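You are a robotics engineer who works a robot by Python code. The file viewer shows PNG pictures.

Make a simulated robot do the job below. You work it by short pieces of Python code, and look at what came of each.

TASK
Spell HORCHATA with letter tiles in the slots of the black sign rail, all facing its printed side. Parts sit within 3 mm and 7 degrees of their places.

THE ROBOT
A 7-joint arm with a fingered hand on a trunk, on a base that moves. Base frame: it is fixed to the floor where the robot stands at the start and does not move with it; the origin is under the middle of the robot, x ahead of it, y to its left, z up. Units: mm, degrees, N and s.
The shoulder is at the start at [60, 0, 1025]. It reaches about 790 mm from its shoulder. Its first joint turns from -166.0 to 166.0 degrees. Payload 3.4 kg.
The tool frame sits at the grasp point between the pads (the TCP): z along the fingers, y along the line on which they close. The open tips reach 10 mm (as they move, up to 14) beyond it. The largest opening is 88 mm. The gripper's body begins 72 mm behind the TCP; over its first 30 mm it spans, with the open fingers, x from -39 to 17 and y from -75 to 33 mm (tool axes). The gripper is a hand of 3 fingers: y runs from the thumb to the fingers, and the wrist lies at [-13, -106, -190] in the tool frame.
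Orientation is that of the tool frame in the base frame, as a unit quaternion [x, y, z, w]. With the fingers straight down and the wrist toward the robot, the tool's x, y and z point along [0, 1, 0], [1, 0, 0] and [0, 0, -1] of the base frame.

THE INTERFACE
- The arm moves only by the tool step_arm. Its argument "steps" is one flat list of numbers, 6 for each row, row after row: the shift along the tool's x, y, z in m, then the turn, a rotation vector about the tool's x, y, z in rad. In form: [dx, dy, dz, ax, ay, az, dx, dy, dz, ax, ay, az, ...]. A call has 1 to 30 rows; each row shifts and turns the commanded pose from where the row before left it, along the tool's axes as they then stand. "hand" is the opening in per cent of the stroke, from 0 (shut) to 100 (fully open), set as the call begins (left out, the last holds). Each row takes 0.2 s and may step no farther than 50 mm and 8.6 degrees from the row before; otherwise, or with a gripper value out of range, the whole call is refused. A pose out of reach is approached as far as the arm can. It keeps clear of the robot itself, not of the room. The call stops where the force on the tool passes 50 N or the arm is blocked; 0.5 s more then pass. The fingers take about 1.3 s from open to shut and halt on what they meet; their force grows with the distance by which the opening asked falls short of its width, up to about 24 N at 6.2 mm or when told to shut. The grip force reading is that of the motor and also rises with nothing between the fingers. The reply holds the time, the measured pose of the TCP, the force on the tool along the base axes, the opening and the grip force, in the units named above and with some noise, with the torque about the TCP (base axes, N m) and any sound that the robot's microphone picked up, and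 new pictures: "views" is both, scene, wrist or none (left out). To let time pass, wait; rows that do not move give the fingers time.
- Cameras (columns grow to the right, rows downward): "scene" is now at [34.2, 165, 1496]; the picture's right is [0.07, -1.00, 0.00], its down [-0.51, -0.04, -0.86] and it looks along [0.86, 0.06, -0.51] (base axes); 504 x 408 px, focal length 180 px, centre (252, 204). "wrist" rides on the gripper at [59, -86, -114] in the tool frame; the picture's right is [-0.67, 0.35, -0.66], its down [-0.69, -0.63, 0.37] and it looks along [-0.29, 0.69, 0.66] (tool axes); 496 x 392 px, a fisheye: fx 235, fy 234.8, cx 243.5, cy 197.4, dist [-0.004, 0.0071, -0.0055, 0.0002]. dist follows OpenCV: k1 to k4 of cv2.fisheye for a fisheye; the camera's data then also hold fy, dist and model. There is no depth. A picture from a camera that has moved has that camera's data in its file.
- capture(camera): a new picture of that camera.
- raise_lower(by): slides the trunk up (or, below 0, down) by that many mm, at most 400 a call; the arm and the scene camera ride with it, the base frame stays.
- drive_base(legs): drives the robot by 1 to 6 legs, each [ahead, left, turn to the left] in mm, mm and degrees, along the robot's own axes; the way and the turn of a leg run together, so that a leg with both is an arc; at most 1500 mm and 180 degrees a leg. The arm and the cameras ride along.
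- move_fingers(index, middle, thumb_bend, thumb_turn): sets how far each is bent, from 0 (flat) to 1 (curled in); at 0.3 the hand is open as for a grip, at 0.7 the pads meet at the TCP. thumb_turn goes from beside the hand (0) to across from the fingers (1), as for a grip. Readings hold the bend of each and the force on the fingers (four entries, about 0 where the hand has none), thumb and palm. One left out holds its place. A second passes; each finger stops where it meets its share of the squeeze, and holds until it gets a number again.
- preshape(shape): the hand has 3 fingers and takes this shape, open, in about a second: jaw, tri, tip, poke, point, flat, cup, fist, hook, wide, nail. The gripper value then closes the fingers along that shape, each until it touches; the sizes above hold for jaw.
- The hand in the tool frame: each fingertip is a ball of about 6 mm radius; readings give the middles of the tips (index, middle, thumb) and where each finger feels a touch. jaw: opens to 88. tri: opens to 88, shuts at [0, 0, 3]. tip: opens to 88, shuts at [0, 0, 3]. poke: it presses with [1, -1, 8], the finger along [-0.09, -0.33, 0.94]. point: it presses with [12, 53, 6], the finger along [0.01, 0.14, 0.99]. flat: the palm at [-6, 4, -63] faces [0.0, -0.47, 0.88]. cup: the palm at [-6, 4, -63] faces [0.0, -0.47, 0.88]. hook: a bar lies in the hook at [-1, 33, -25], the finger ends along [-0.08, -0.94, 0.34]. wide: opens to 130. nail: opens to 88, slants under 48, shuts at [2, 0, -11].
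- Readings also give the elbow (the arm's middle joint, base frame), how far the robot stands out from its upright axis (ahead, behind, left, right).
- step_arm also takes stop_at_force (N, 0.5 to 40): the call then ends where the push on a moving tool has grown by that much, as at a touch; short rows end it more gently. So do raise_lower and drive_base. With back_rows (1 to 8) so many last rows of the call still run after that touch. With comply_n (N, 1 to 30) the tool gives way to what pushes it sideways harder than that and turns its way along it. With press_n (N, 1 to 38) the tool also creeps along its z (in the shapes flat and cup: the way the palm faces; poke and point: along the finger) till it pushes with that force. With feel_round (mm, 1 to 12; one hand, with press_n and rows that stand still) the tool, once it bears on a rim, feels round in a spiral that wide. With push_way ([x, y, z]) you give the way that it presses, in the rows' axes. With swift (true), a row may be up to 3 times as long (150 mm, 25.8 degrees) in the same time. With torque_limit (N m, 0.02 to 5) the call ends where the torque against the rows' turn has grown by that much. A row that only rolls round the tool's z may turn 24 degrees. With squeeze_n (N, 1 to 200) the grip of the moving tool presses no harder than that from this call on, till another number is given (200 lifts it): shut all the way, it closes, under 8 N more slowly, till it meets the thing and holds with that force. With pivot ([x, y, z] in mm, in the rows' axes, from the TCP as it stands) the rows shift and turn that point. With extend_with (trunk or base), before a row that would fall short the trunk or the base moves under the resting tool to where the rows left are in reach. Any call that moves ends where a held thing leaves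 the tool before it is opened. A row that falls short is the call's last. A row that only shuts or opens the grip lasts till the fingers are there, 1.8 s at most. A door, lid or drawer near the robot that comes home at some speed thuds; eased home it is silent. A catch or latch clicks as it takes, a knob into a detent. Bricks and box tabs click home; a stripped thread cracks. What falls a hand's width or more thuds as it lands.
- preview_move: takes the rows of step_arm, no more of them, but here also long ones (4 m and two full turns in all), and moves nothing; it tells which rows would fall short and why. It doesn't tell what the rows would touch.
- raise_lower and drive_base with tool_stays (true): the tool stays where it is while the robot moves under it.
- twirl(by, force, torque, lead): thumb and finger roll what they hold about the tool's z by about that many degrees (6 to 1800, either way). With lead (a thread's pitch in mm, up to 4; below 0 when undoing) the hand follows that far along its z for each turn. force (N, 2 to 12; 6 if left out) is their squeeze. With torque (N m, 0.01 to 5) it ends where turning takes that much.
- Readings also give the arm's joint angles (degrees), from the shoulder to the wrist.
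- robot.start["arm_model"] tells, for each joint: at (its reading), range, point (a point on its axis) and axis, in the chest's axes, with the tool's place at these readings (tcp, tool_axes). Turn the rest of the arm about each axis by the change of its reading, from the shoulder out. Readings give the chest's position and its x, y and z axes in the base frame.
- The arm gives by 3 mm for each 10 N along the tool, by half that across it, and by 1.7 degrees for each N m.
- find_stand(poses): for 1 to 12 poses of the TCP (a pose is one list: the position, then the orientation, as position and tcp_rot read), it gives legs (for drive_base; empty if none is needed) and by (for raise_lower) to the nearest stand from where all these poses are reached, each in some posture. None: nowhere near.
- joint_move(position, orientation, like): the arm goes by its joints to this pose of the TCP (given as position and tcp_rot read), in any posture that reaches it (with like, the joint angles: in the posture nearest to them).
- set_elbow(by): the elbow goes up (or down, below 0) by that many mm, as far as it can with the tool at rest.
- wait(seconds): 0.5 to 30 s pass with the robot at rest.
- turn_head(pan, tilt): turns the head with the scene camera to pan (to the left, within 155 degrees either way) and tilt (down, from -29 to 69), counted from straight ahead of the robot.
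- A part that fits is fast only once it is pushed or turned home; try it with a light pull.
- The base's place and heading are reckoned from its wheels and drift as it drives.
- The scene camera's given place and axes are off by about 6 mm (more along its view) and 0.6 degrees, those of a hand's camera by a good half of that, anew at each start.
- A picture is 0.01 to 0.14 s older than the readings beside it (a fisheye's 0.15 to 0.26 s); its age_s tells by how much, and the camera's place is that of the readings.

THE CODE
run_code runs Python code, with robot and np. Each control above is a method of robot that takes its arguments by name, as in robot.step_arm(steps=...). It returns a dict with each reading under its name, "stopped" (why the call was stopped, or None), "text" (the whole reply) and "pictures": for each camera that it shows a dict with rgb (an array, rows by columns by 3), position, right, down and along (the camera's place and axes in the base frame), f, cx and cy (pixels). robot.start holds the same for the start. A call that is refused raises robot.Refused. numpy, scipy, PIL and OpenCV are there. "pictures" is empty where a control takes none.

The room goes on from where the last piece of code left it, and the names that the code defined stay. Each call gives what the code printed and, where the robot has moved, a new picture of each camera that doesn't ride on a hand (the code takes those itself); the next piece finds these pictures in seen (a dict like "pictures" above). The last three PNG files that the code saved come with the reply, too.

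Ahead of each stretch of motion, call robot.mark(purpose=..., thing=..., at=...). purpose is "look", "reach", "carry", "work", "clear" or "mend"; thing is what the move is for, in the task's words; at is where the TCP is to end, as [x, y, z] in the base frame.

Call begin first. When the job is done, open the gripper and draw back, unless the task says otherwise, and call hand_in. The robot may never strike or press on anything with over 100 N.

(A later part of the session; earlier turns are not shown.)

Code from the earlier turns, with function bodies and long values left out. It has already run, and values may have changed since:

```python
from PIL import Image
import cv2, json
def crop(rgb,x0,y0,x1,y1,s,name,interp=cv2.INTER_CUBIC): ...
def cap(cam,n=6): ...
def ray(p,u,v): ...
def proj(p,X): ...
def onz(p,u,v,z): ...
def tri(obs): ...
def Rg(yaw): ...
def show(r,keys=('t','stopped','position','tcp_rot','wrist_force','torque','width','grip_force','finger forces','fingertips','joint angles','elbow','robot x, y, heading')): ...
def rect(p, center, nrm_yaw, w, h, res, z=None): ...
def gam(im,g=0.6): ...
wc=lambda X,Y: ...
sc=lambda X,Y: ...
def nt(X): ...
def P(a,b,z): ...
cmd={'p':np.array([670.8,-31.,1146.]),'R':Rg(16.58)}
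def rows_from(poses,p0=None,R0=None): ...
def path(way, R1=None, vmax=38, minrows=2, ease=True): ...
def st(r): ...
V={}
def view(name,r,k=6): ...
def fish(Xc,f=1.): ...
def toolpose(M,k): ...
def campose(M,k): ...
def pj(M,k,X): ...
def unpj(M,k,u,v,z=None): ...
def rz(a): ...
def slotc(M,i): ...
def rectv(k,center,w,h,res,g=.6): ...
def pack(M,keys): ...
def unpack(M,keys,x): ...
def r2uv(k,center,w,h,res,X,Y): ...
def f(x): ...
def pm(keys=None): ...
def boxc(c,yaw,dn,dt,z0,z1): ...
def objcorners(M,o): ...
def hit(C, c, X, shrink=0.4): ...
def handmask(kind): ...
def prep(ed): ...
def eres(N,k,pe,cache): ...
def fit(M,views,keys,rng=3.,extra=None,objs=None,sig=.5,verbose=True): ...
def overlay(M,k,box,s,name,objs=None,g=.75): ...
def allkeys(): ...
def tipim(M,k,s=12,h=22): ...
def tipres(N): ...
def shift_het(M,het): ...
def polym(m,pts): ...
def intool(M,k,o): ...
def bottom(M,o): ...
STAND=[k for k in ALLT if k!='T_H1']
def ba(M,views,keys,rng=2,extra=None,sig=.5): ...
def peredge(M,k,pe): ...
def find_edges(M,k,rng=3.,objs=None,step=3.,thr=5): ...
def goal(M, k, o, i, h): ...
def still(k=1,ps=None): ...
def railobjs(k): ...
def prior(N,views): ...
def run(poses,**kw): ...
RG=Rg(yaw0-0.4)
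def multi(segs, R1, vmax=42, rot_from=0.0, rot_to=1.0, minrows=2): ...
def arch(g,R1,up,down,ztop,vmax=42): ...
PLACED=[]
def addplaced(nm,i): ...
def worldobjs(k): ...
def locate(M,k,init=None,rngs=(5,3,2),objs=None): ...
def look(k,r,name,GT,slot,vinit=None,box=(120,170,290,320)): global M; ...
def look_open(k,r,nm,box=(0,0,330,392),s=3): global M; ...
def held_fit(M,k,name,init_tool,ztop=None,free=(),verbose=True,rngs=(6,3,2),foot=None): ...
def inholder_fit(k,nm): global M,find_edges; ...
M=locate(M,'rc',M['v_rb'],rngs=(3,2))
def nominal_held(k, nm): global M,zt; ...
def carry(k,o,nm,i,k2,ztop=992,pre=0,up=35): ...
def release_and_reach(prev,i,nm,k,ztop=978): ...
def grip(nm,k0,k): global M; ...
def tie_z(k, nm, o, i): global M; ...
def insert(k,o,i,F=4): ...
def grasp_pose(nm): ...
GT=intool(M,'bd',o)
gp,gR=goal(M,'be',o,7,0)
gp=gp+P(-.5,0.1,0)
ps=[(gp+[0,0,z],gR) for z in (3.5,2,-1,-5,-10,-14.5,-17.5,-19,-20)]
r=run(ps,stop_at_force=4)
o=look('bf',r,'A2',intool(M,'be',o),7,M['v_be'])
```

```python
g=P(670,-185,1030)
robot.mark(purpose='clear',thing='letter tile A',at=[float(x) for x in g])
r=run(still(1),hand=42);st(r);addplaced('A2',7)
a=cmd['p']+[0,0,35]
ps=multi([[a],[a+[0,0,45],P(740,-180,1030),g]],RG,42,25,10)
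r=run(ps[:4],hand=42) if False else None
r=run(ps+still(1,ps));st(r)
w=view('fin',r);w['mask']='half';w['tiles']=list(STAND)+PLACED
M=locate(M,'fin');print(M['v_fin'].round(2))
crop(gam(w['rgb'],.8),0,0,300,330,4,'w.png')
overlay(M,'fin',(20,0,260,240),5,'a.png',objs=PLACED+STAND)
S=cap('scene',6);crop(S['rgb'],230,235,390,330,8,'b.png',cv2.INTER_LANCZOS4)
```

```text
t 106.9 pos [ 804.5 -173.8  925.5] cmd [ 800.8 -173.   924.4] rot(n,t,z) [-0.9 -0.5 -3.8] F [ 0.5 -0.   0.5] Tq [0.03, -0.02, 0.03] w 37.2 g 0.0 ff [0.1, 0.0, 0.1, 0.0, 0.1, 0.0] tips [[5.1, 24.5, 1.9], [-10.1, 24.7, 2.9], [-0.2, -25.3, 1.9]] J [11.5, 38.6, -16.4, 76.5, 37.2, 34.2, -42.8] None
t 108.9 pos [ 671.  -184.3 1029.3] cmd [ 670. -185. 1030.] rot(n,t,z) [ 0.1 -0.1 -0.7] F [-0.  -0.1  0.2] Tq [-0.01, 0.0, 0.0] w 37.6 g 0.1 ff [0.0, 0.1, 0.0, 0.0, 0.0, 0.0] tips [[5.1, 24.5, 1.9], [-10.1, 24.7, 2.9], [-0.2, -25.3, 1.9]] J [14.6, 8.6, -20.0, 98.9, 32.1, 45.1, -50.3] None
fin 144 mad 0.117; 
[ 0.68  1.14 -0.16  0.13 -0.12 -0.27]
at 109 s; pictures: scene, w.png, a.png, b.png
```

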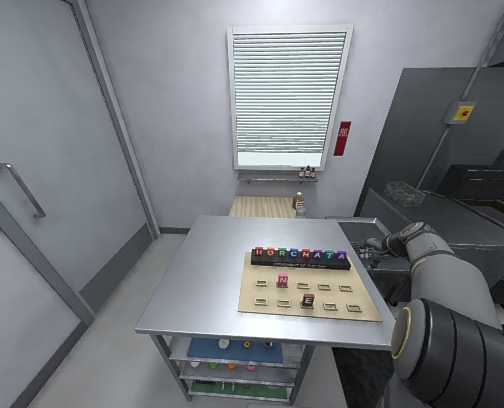

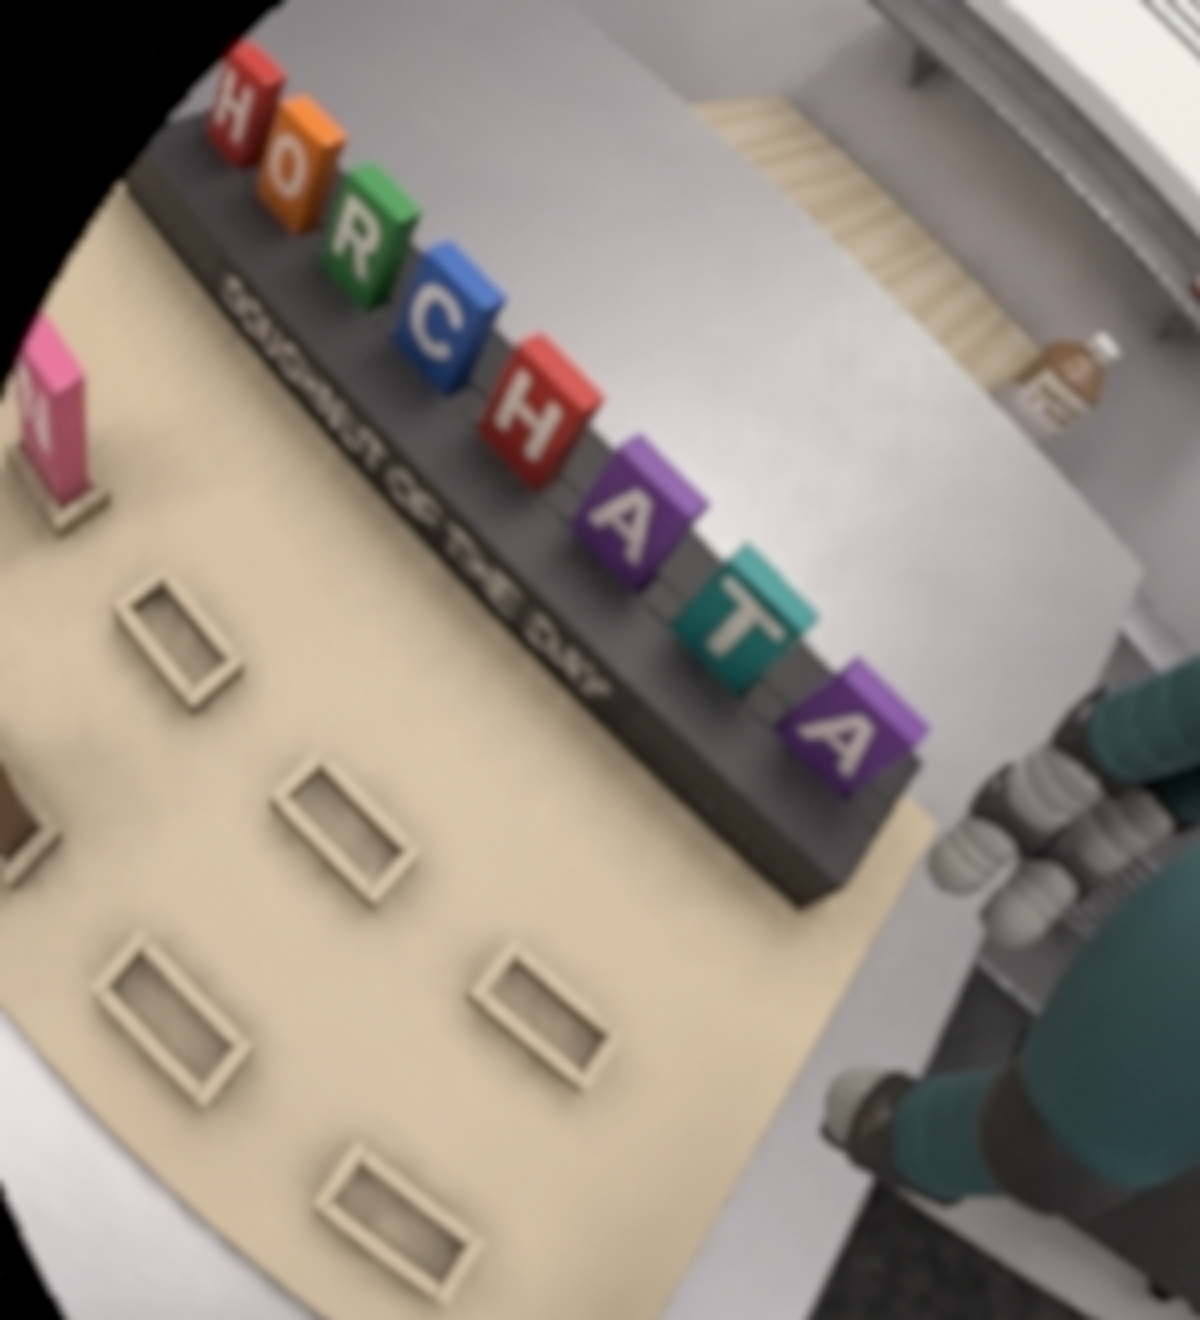

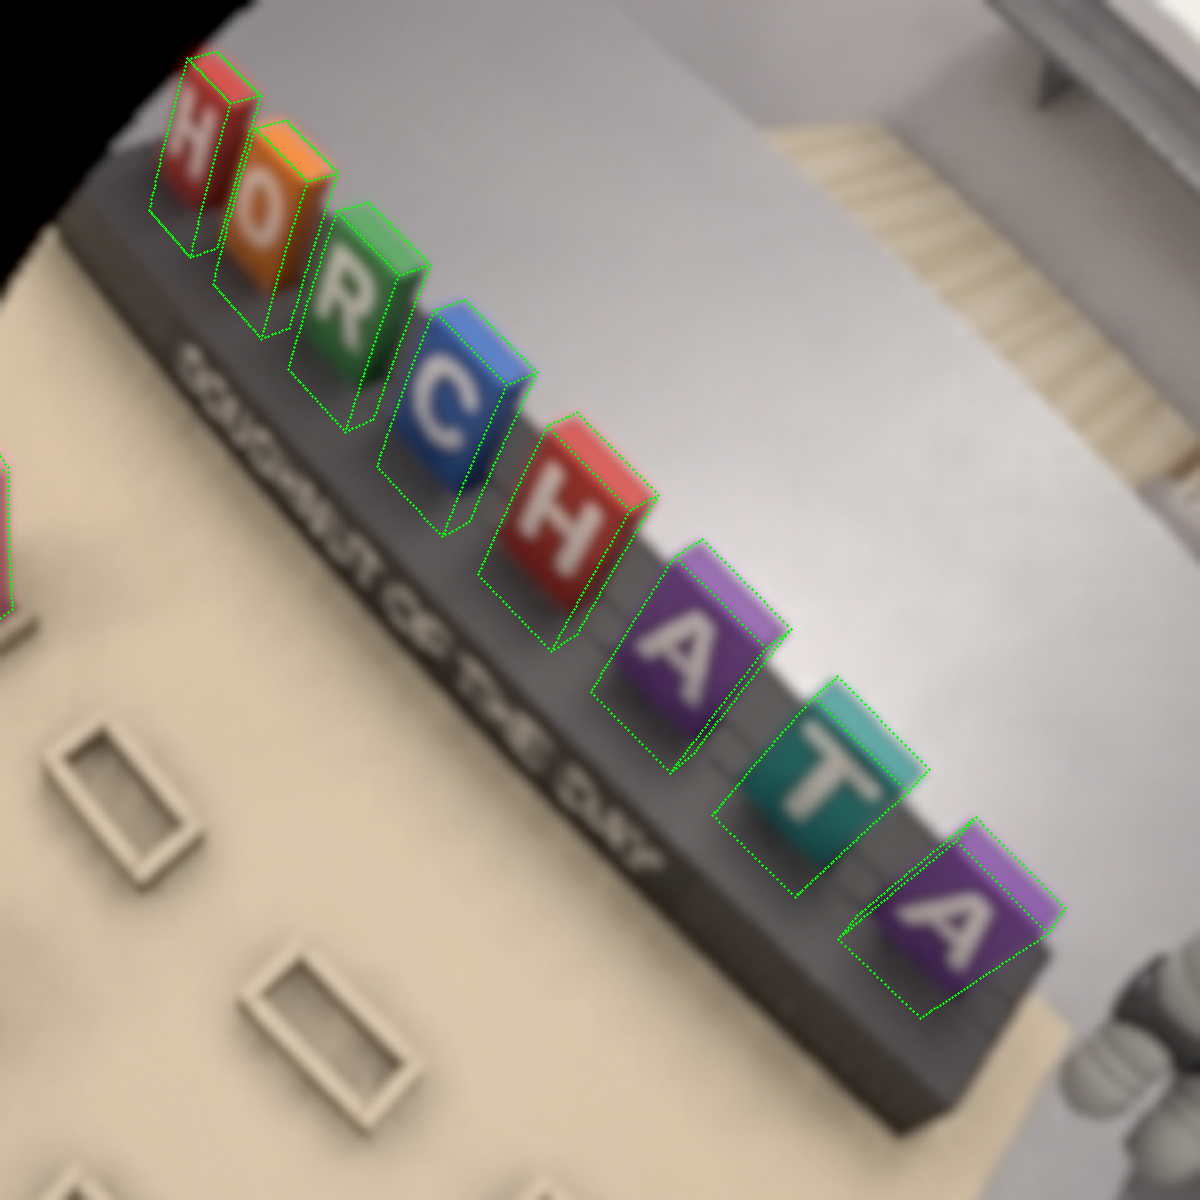

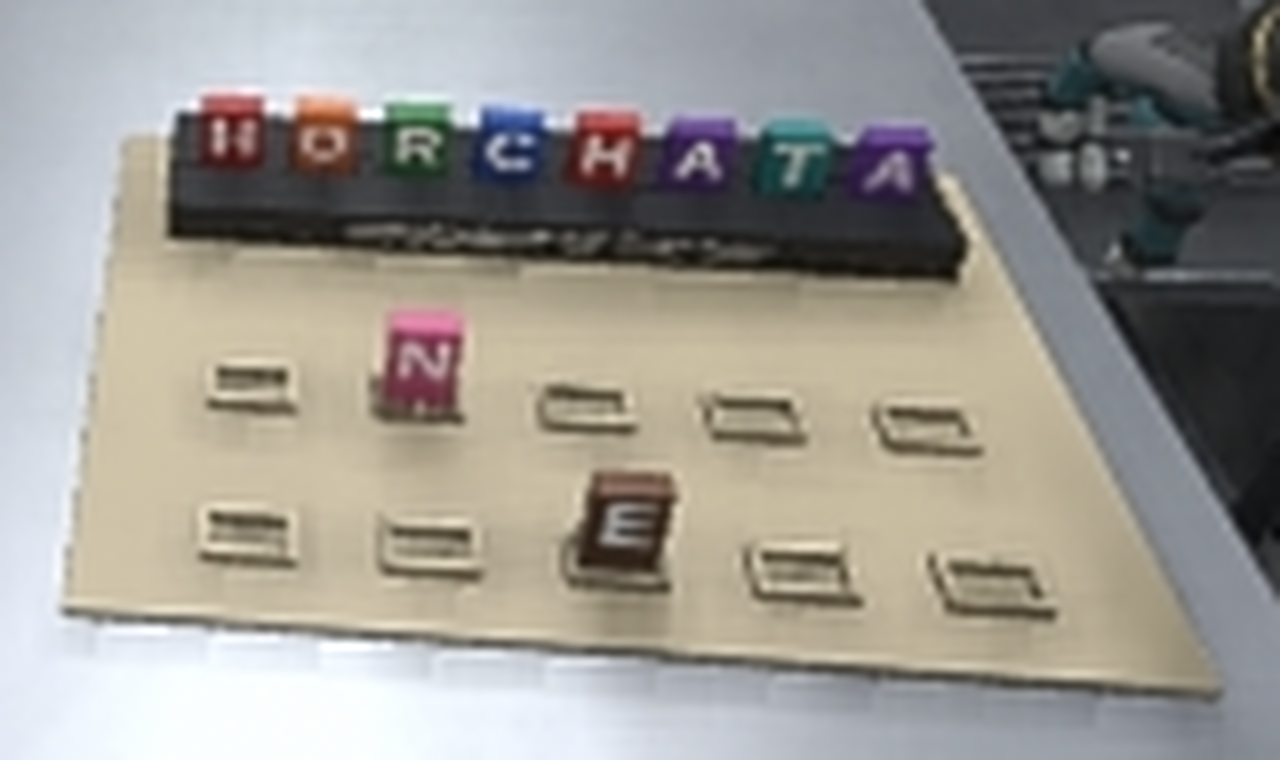

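```python
for i,o_ in enumerate(PLACED):
    ideal=M[o_].copy();vs=[k for k in('fin','aa','ba','bc','ha','oc','rd','cc','hc','ac','tc') if o_ in V[k]['tiles']]
    vs=[k for k in vs if len(find_edges(M,k,2.5,[o_]))>8]
    N=fit(M,vs,[o_],2.5,objs=[o_],extra=lambda N:(N[o_]-ideal)/[5,5,5,8,8,8],verbose=False)
    print(o_,vs,'top off (mm)',(N[o_]-ideal)[:3].round(1),'turn (deg)',(N[o_]-ideal)[3:].round(1))
```

```text
G_pH1 ['fin', 'aa', 'ba', 'oc', 'rd', 'cc', 'hc'] top off (mm) [-1.5 -1.   0.6] turn (deg) [-0.3 -0.4  0.8]
G_pO ['fin', 'aa', 'ba', 'rd', 'cc', 'hc', 'ac'] top off (mm) [-1.4  0.1  0.6] turn (deg) [ 0.1 -1.2 -0.9]
G_pR ['fin', 'aa', 'ba', 'cc', 'hc', 'ac', 'tc'] top off (mm) [-0.7 -0.2  0.6] turn (deg) [-0.1 -0.2 -0.1]
G_pC ['fin', 'aa', 'bc', 'ha', 'hc', 'ac', 'tc'] top off (mm) [-1.  -0.   0.5] turn (deg) [-0.9 -0.2 -0.6]
G_pH2 ['fin', 'bc', 'ac', 'tc'] top off (mm) [-0.9 -0.6  0.5] turn (deg) [-0.7 -0.  -1.5]
G_pA1 ['fin', 'bc', 'tc'] top off (mm) [-1.   0.1  0.7] turn (deg) [-0.9  1.  -0.2]
G_pT ['fin', 'bc'] top off (mm) [-1.3  0.2  2.2] turn (deg) [ -3.8 -12.   -2. ]
G_pA2 ['fin'] top off (mm) [-2.7  1.2  1.8] turn (deg) [-2.2  0.  -1. ]
at 109 s; pictures: none, as the robot has not moved
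```

```python
for o_,i,vs in(('G_pT',6,['fin','bc','bd','be','bf']),('G_pA2',7,['fin'])):
    ideal=M[o_].copy()
    N=fit(M,vs,[o_],2.5,objs=[o_],extra=lambda N:np.r_[(N[o_]-ideal)/[5,5,5,8,8,8],(bottom(N,o_)-slotc(M,i)-[0,0,-18])/[.5,.5,.3]],verbose=True)
    print(o_,'top off',(N[o_]-ideal)[:3].round(1),'turn',(N[o_]-ideal)[3:].round(1))
a=overlay(M,'bf',(100,130,230,260),6,None,objs=['G_pT','s6'],g=.6)
b=overlay(M,'fin',(145,110,245,210),8,None,objs=['G_pT','G_pA2','s6','s7'],g=.6)[:780]
Image.fromarray(np.hstack([a,b])).save('a.png')
```

```text
fin 50 mad 0.372; bc 82 mad 0.353; bd 95 mad 0.179; be 79 mad 1.003; bf 105 mad 1.136; 
G_pT top off [-0.4 -0.1 -0.5] turn [ 0.   0.1 -0.1]
fin 44 mad 0.077; 
G_pA2 top off [-0.9  0.2  0. ] turn [-0.5 -0.7  0.8]
at 109 s; pictures: a.png
```

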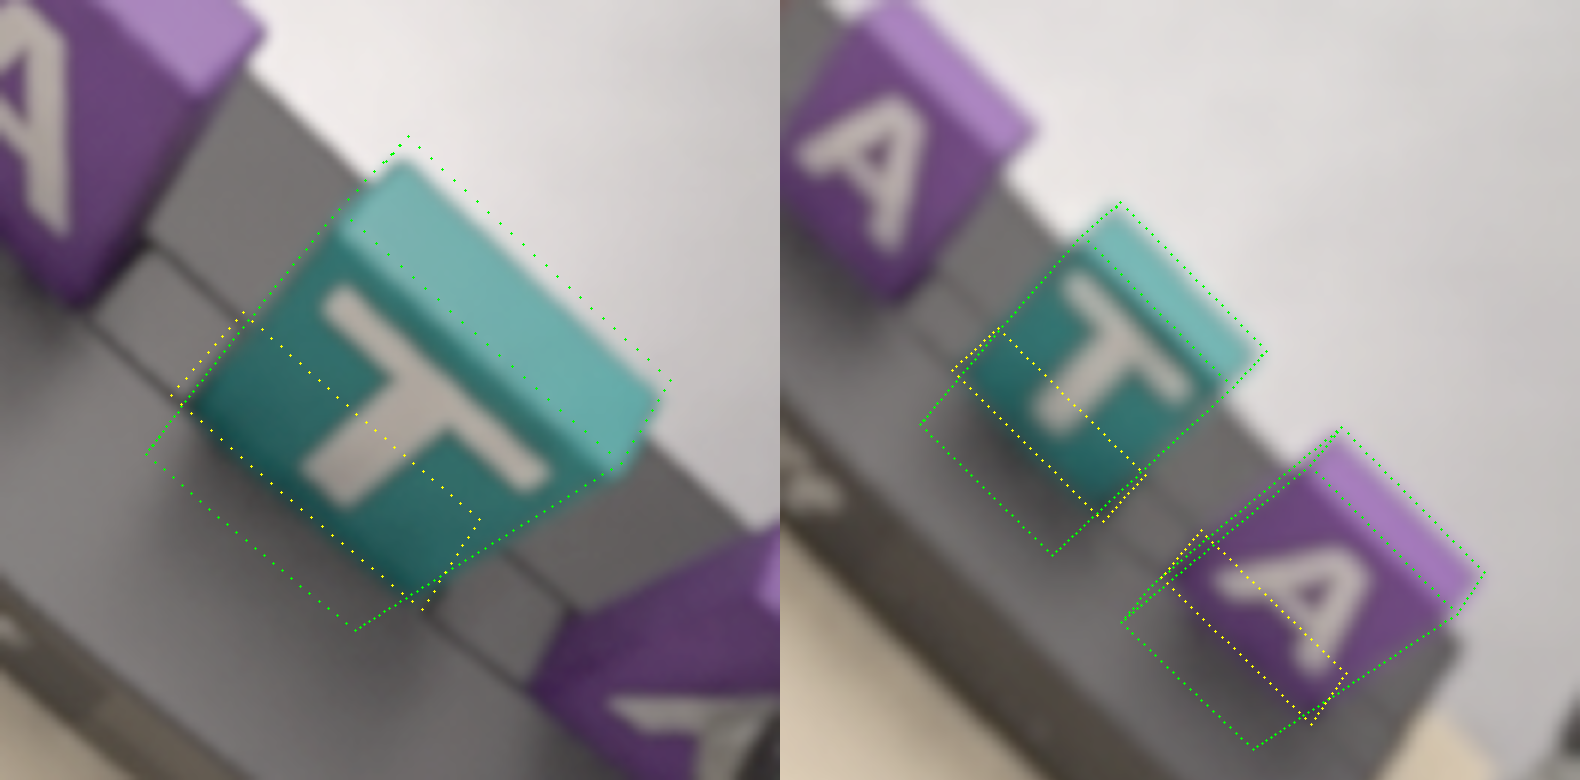

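Request:
hand_in()

```text
Handed in.
```

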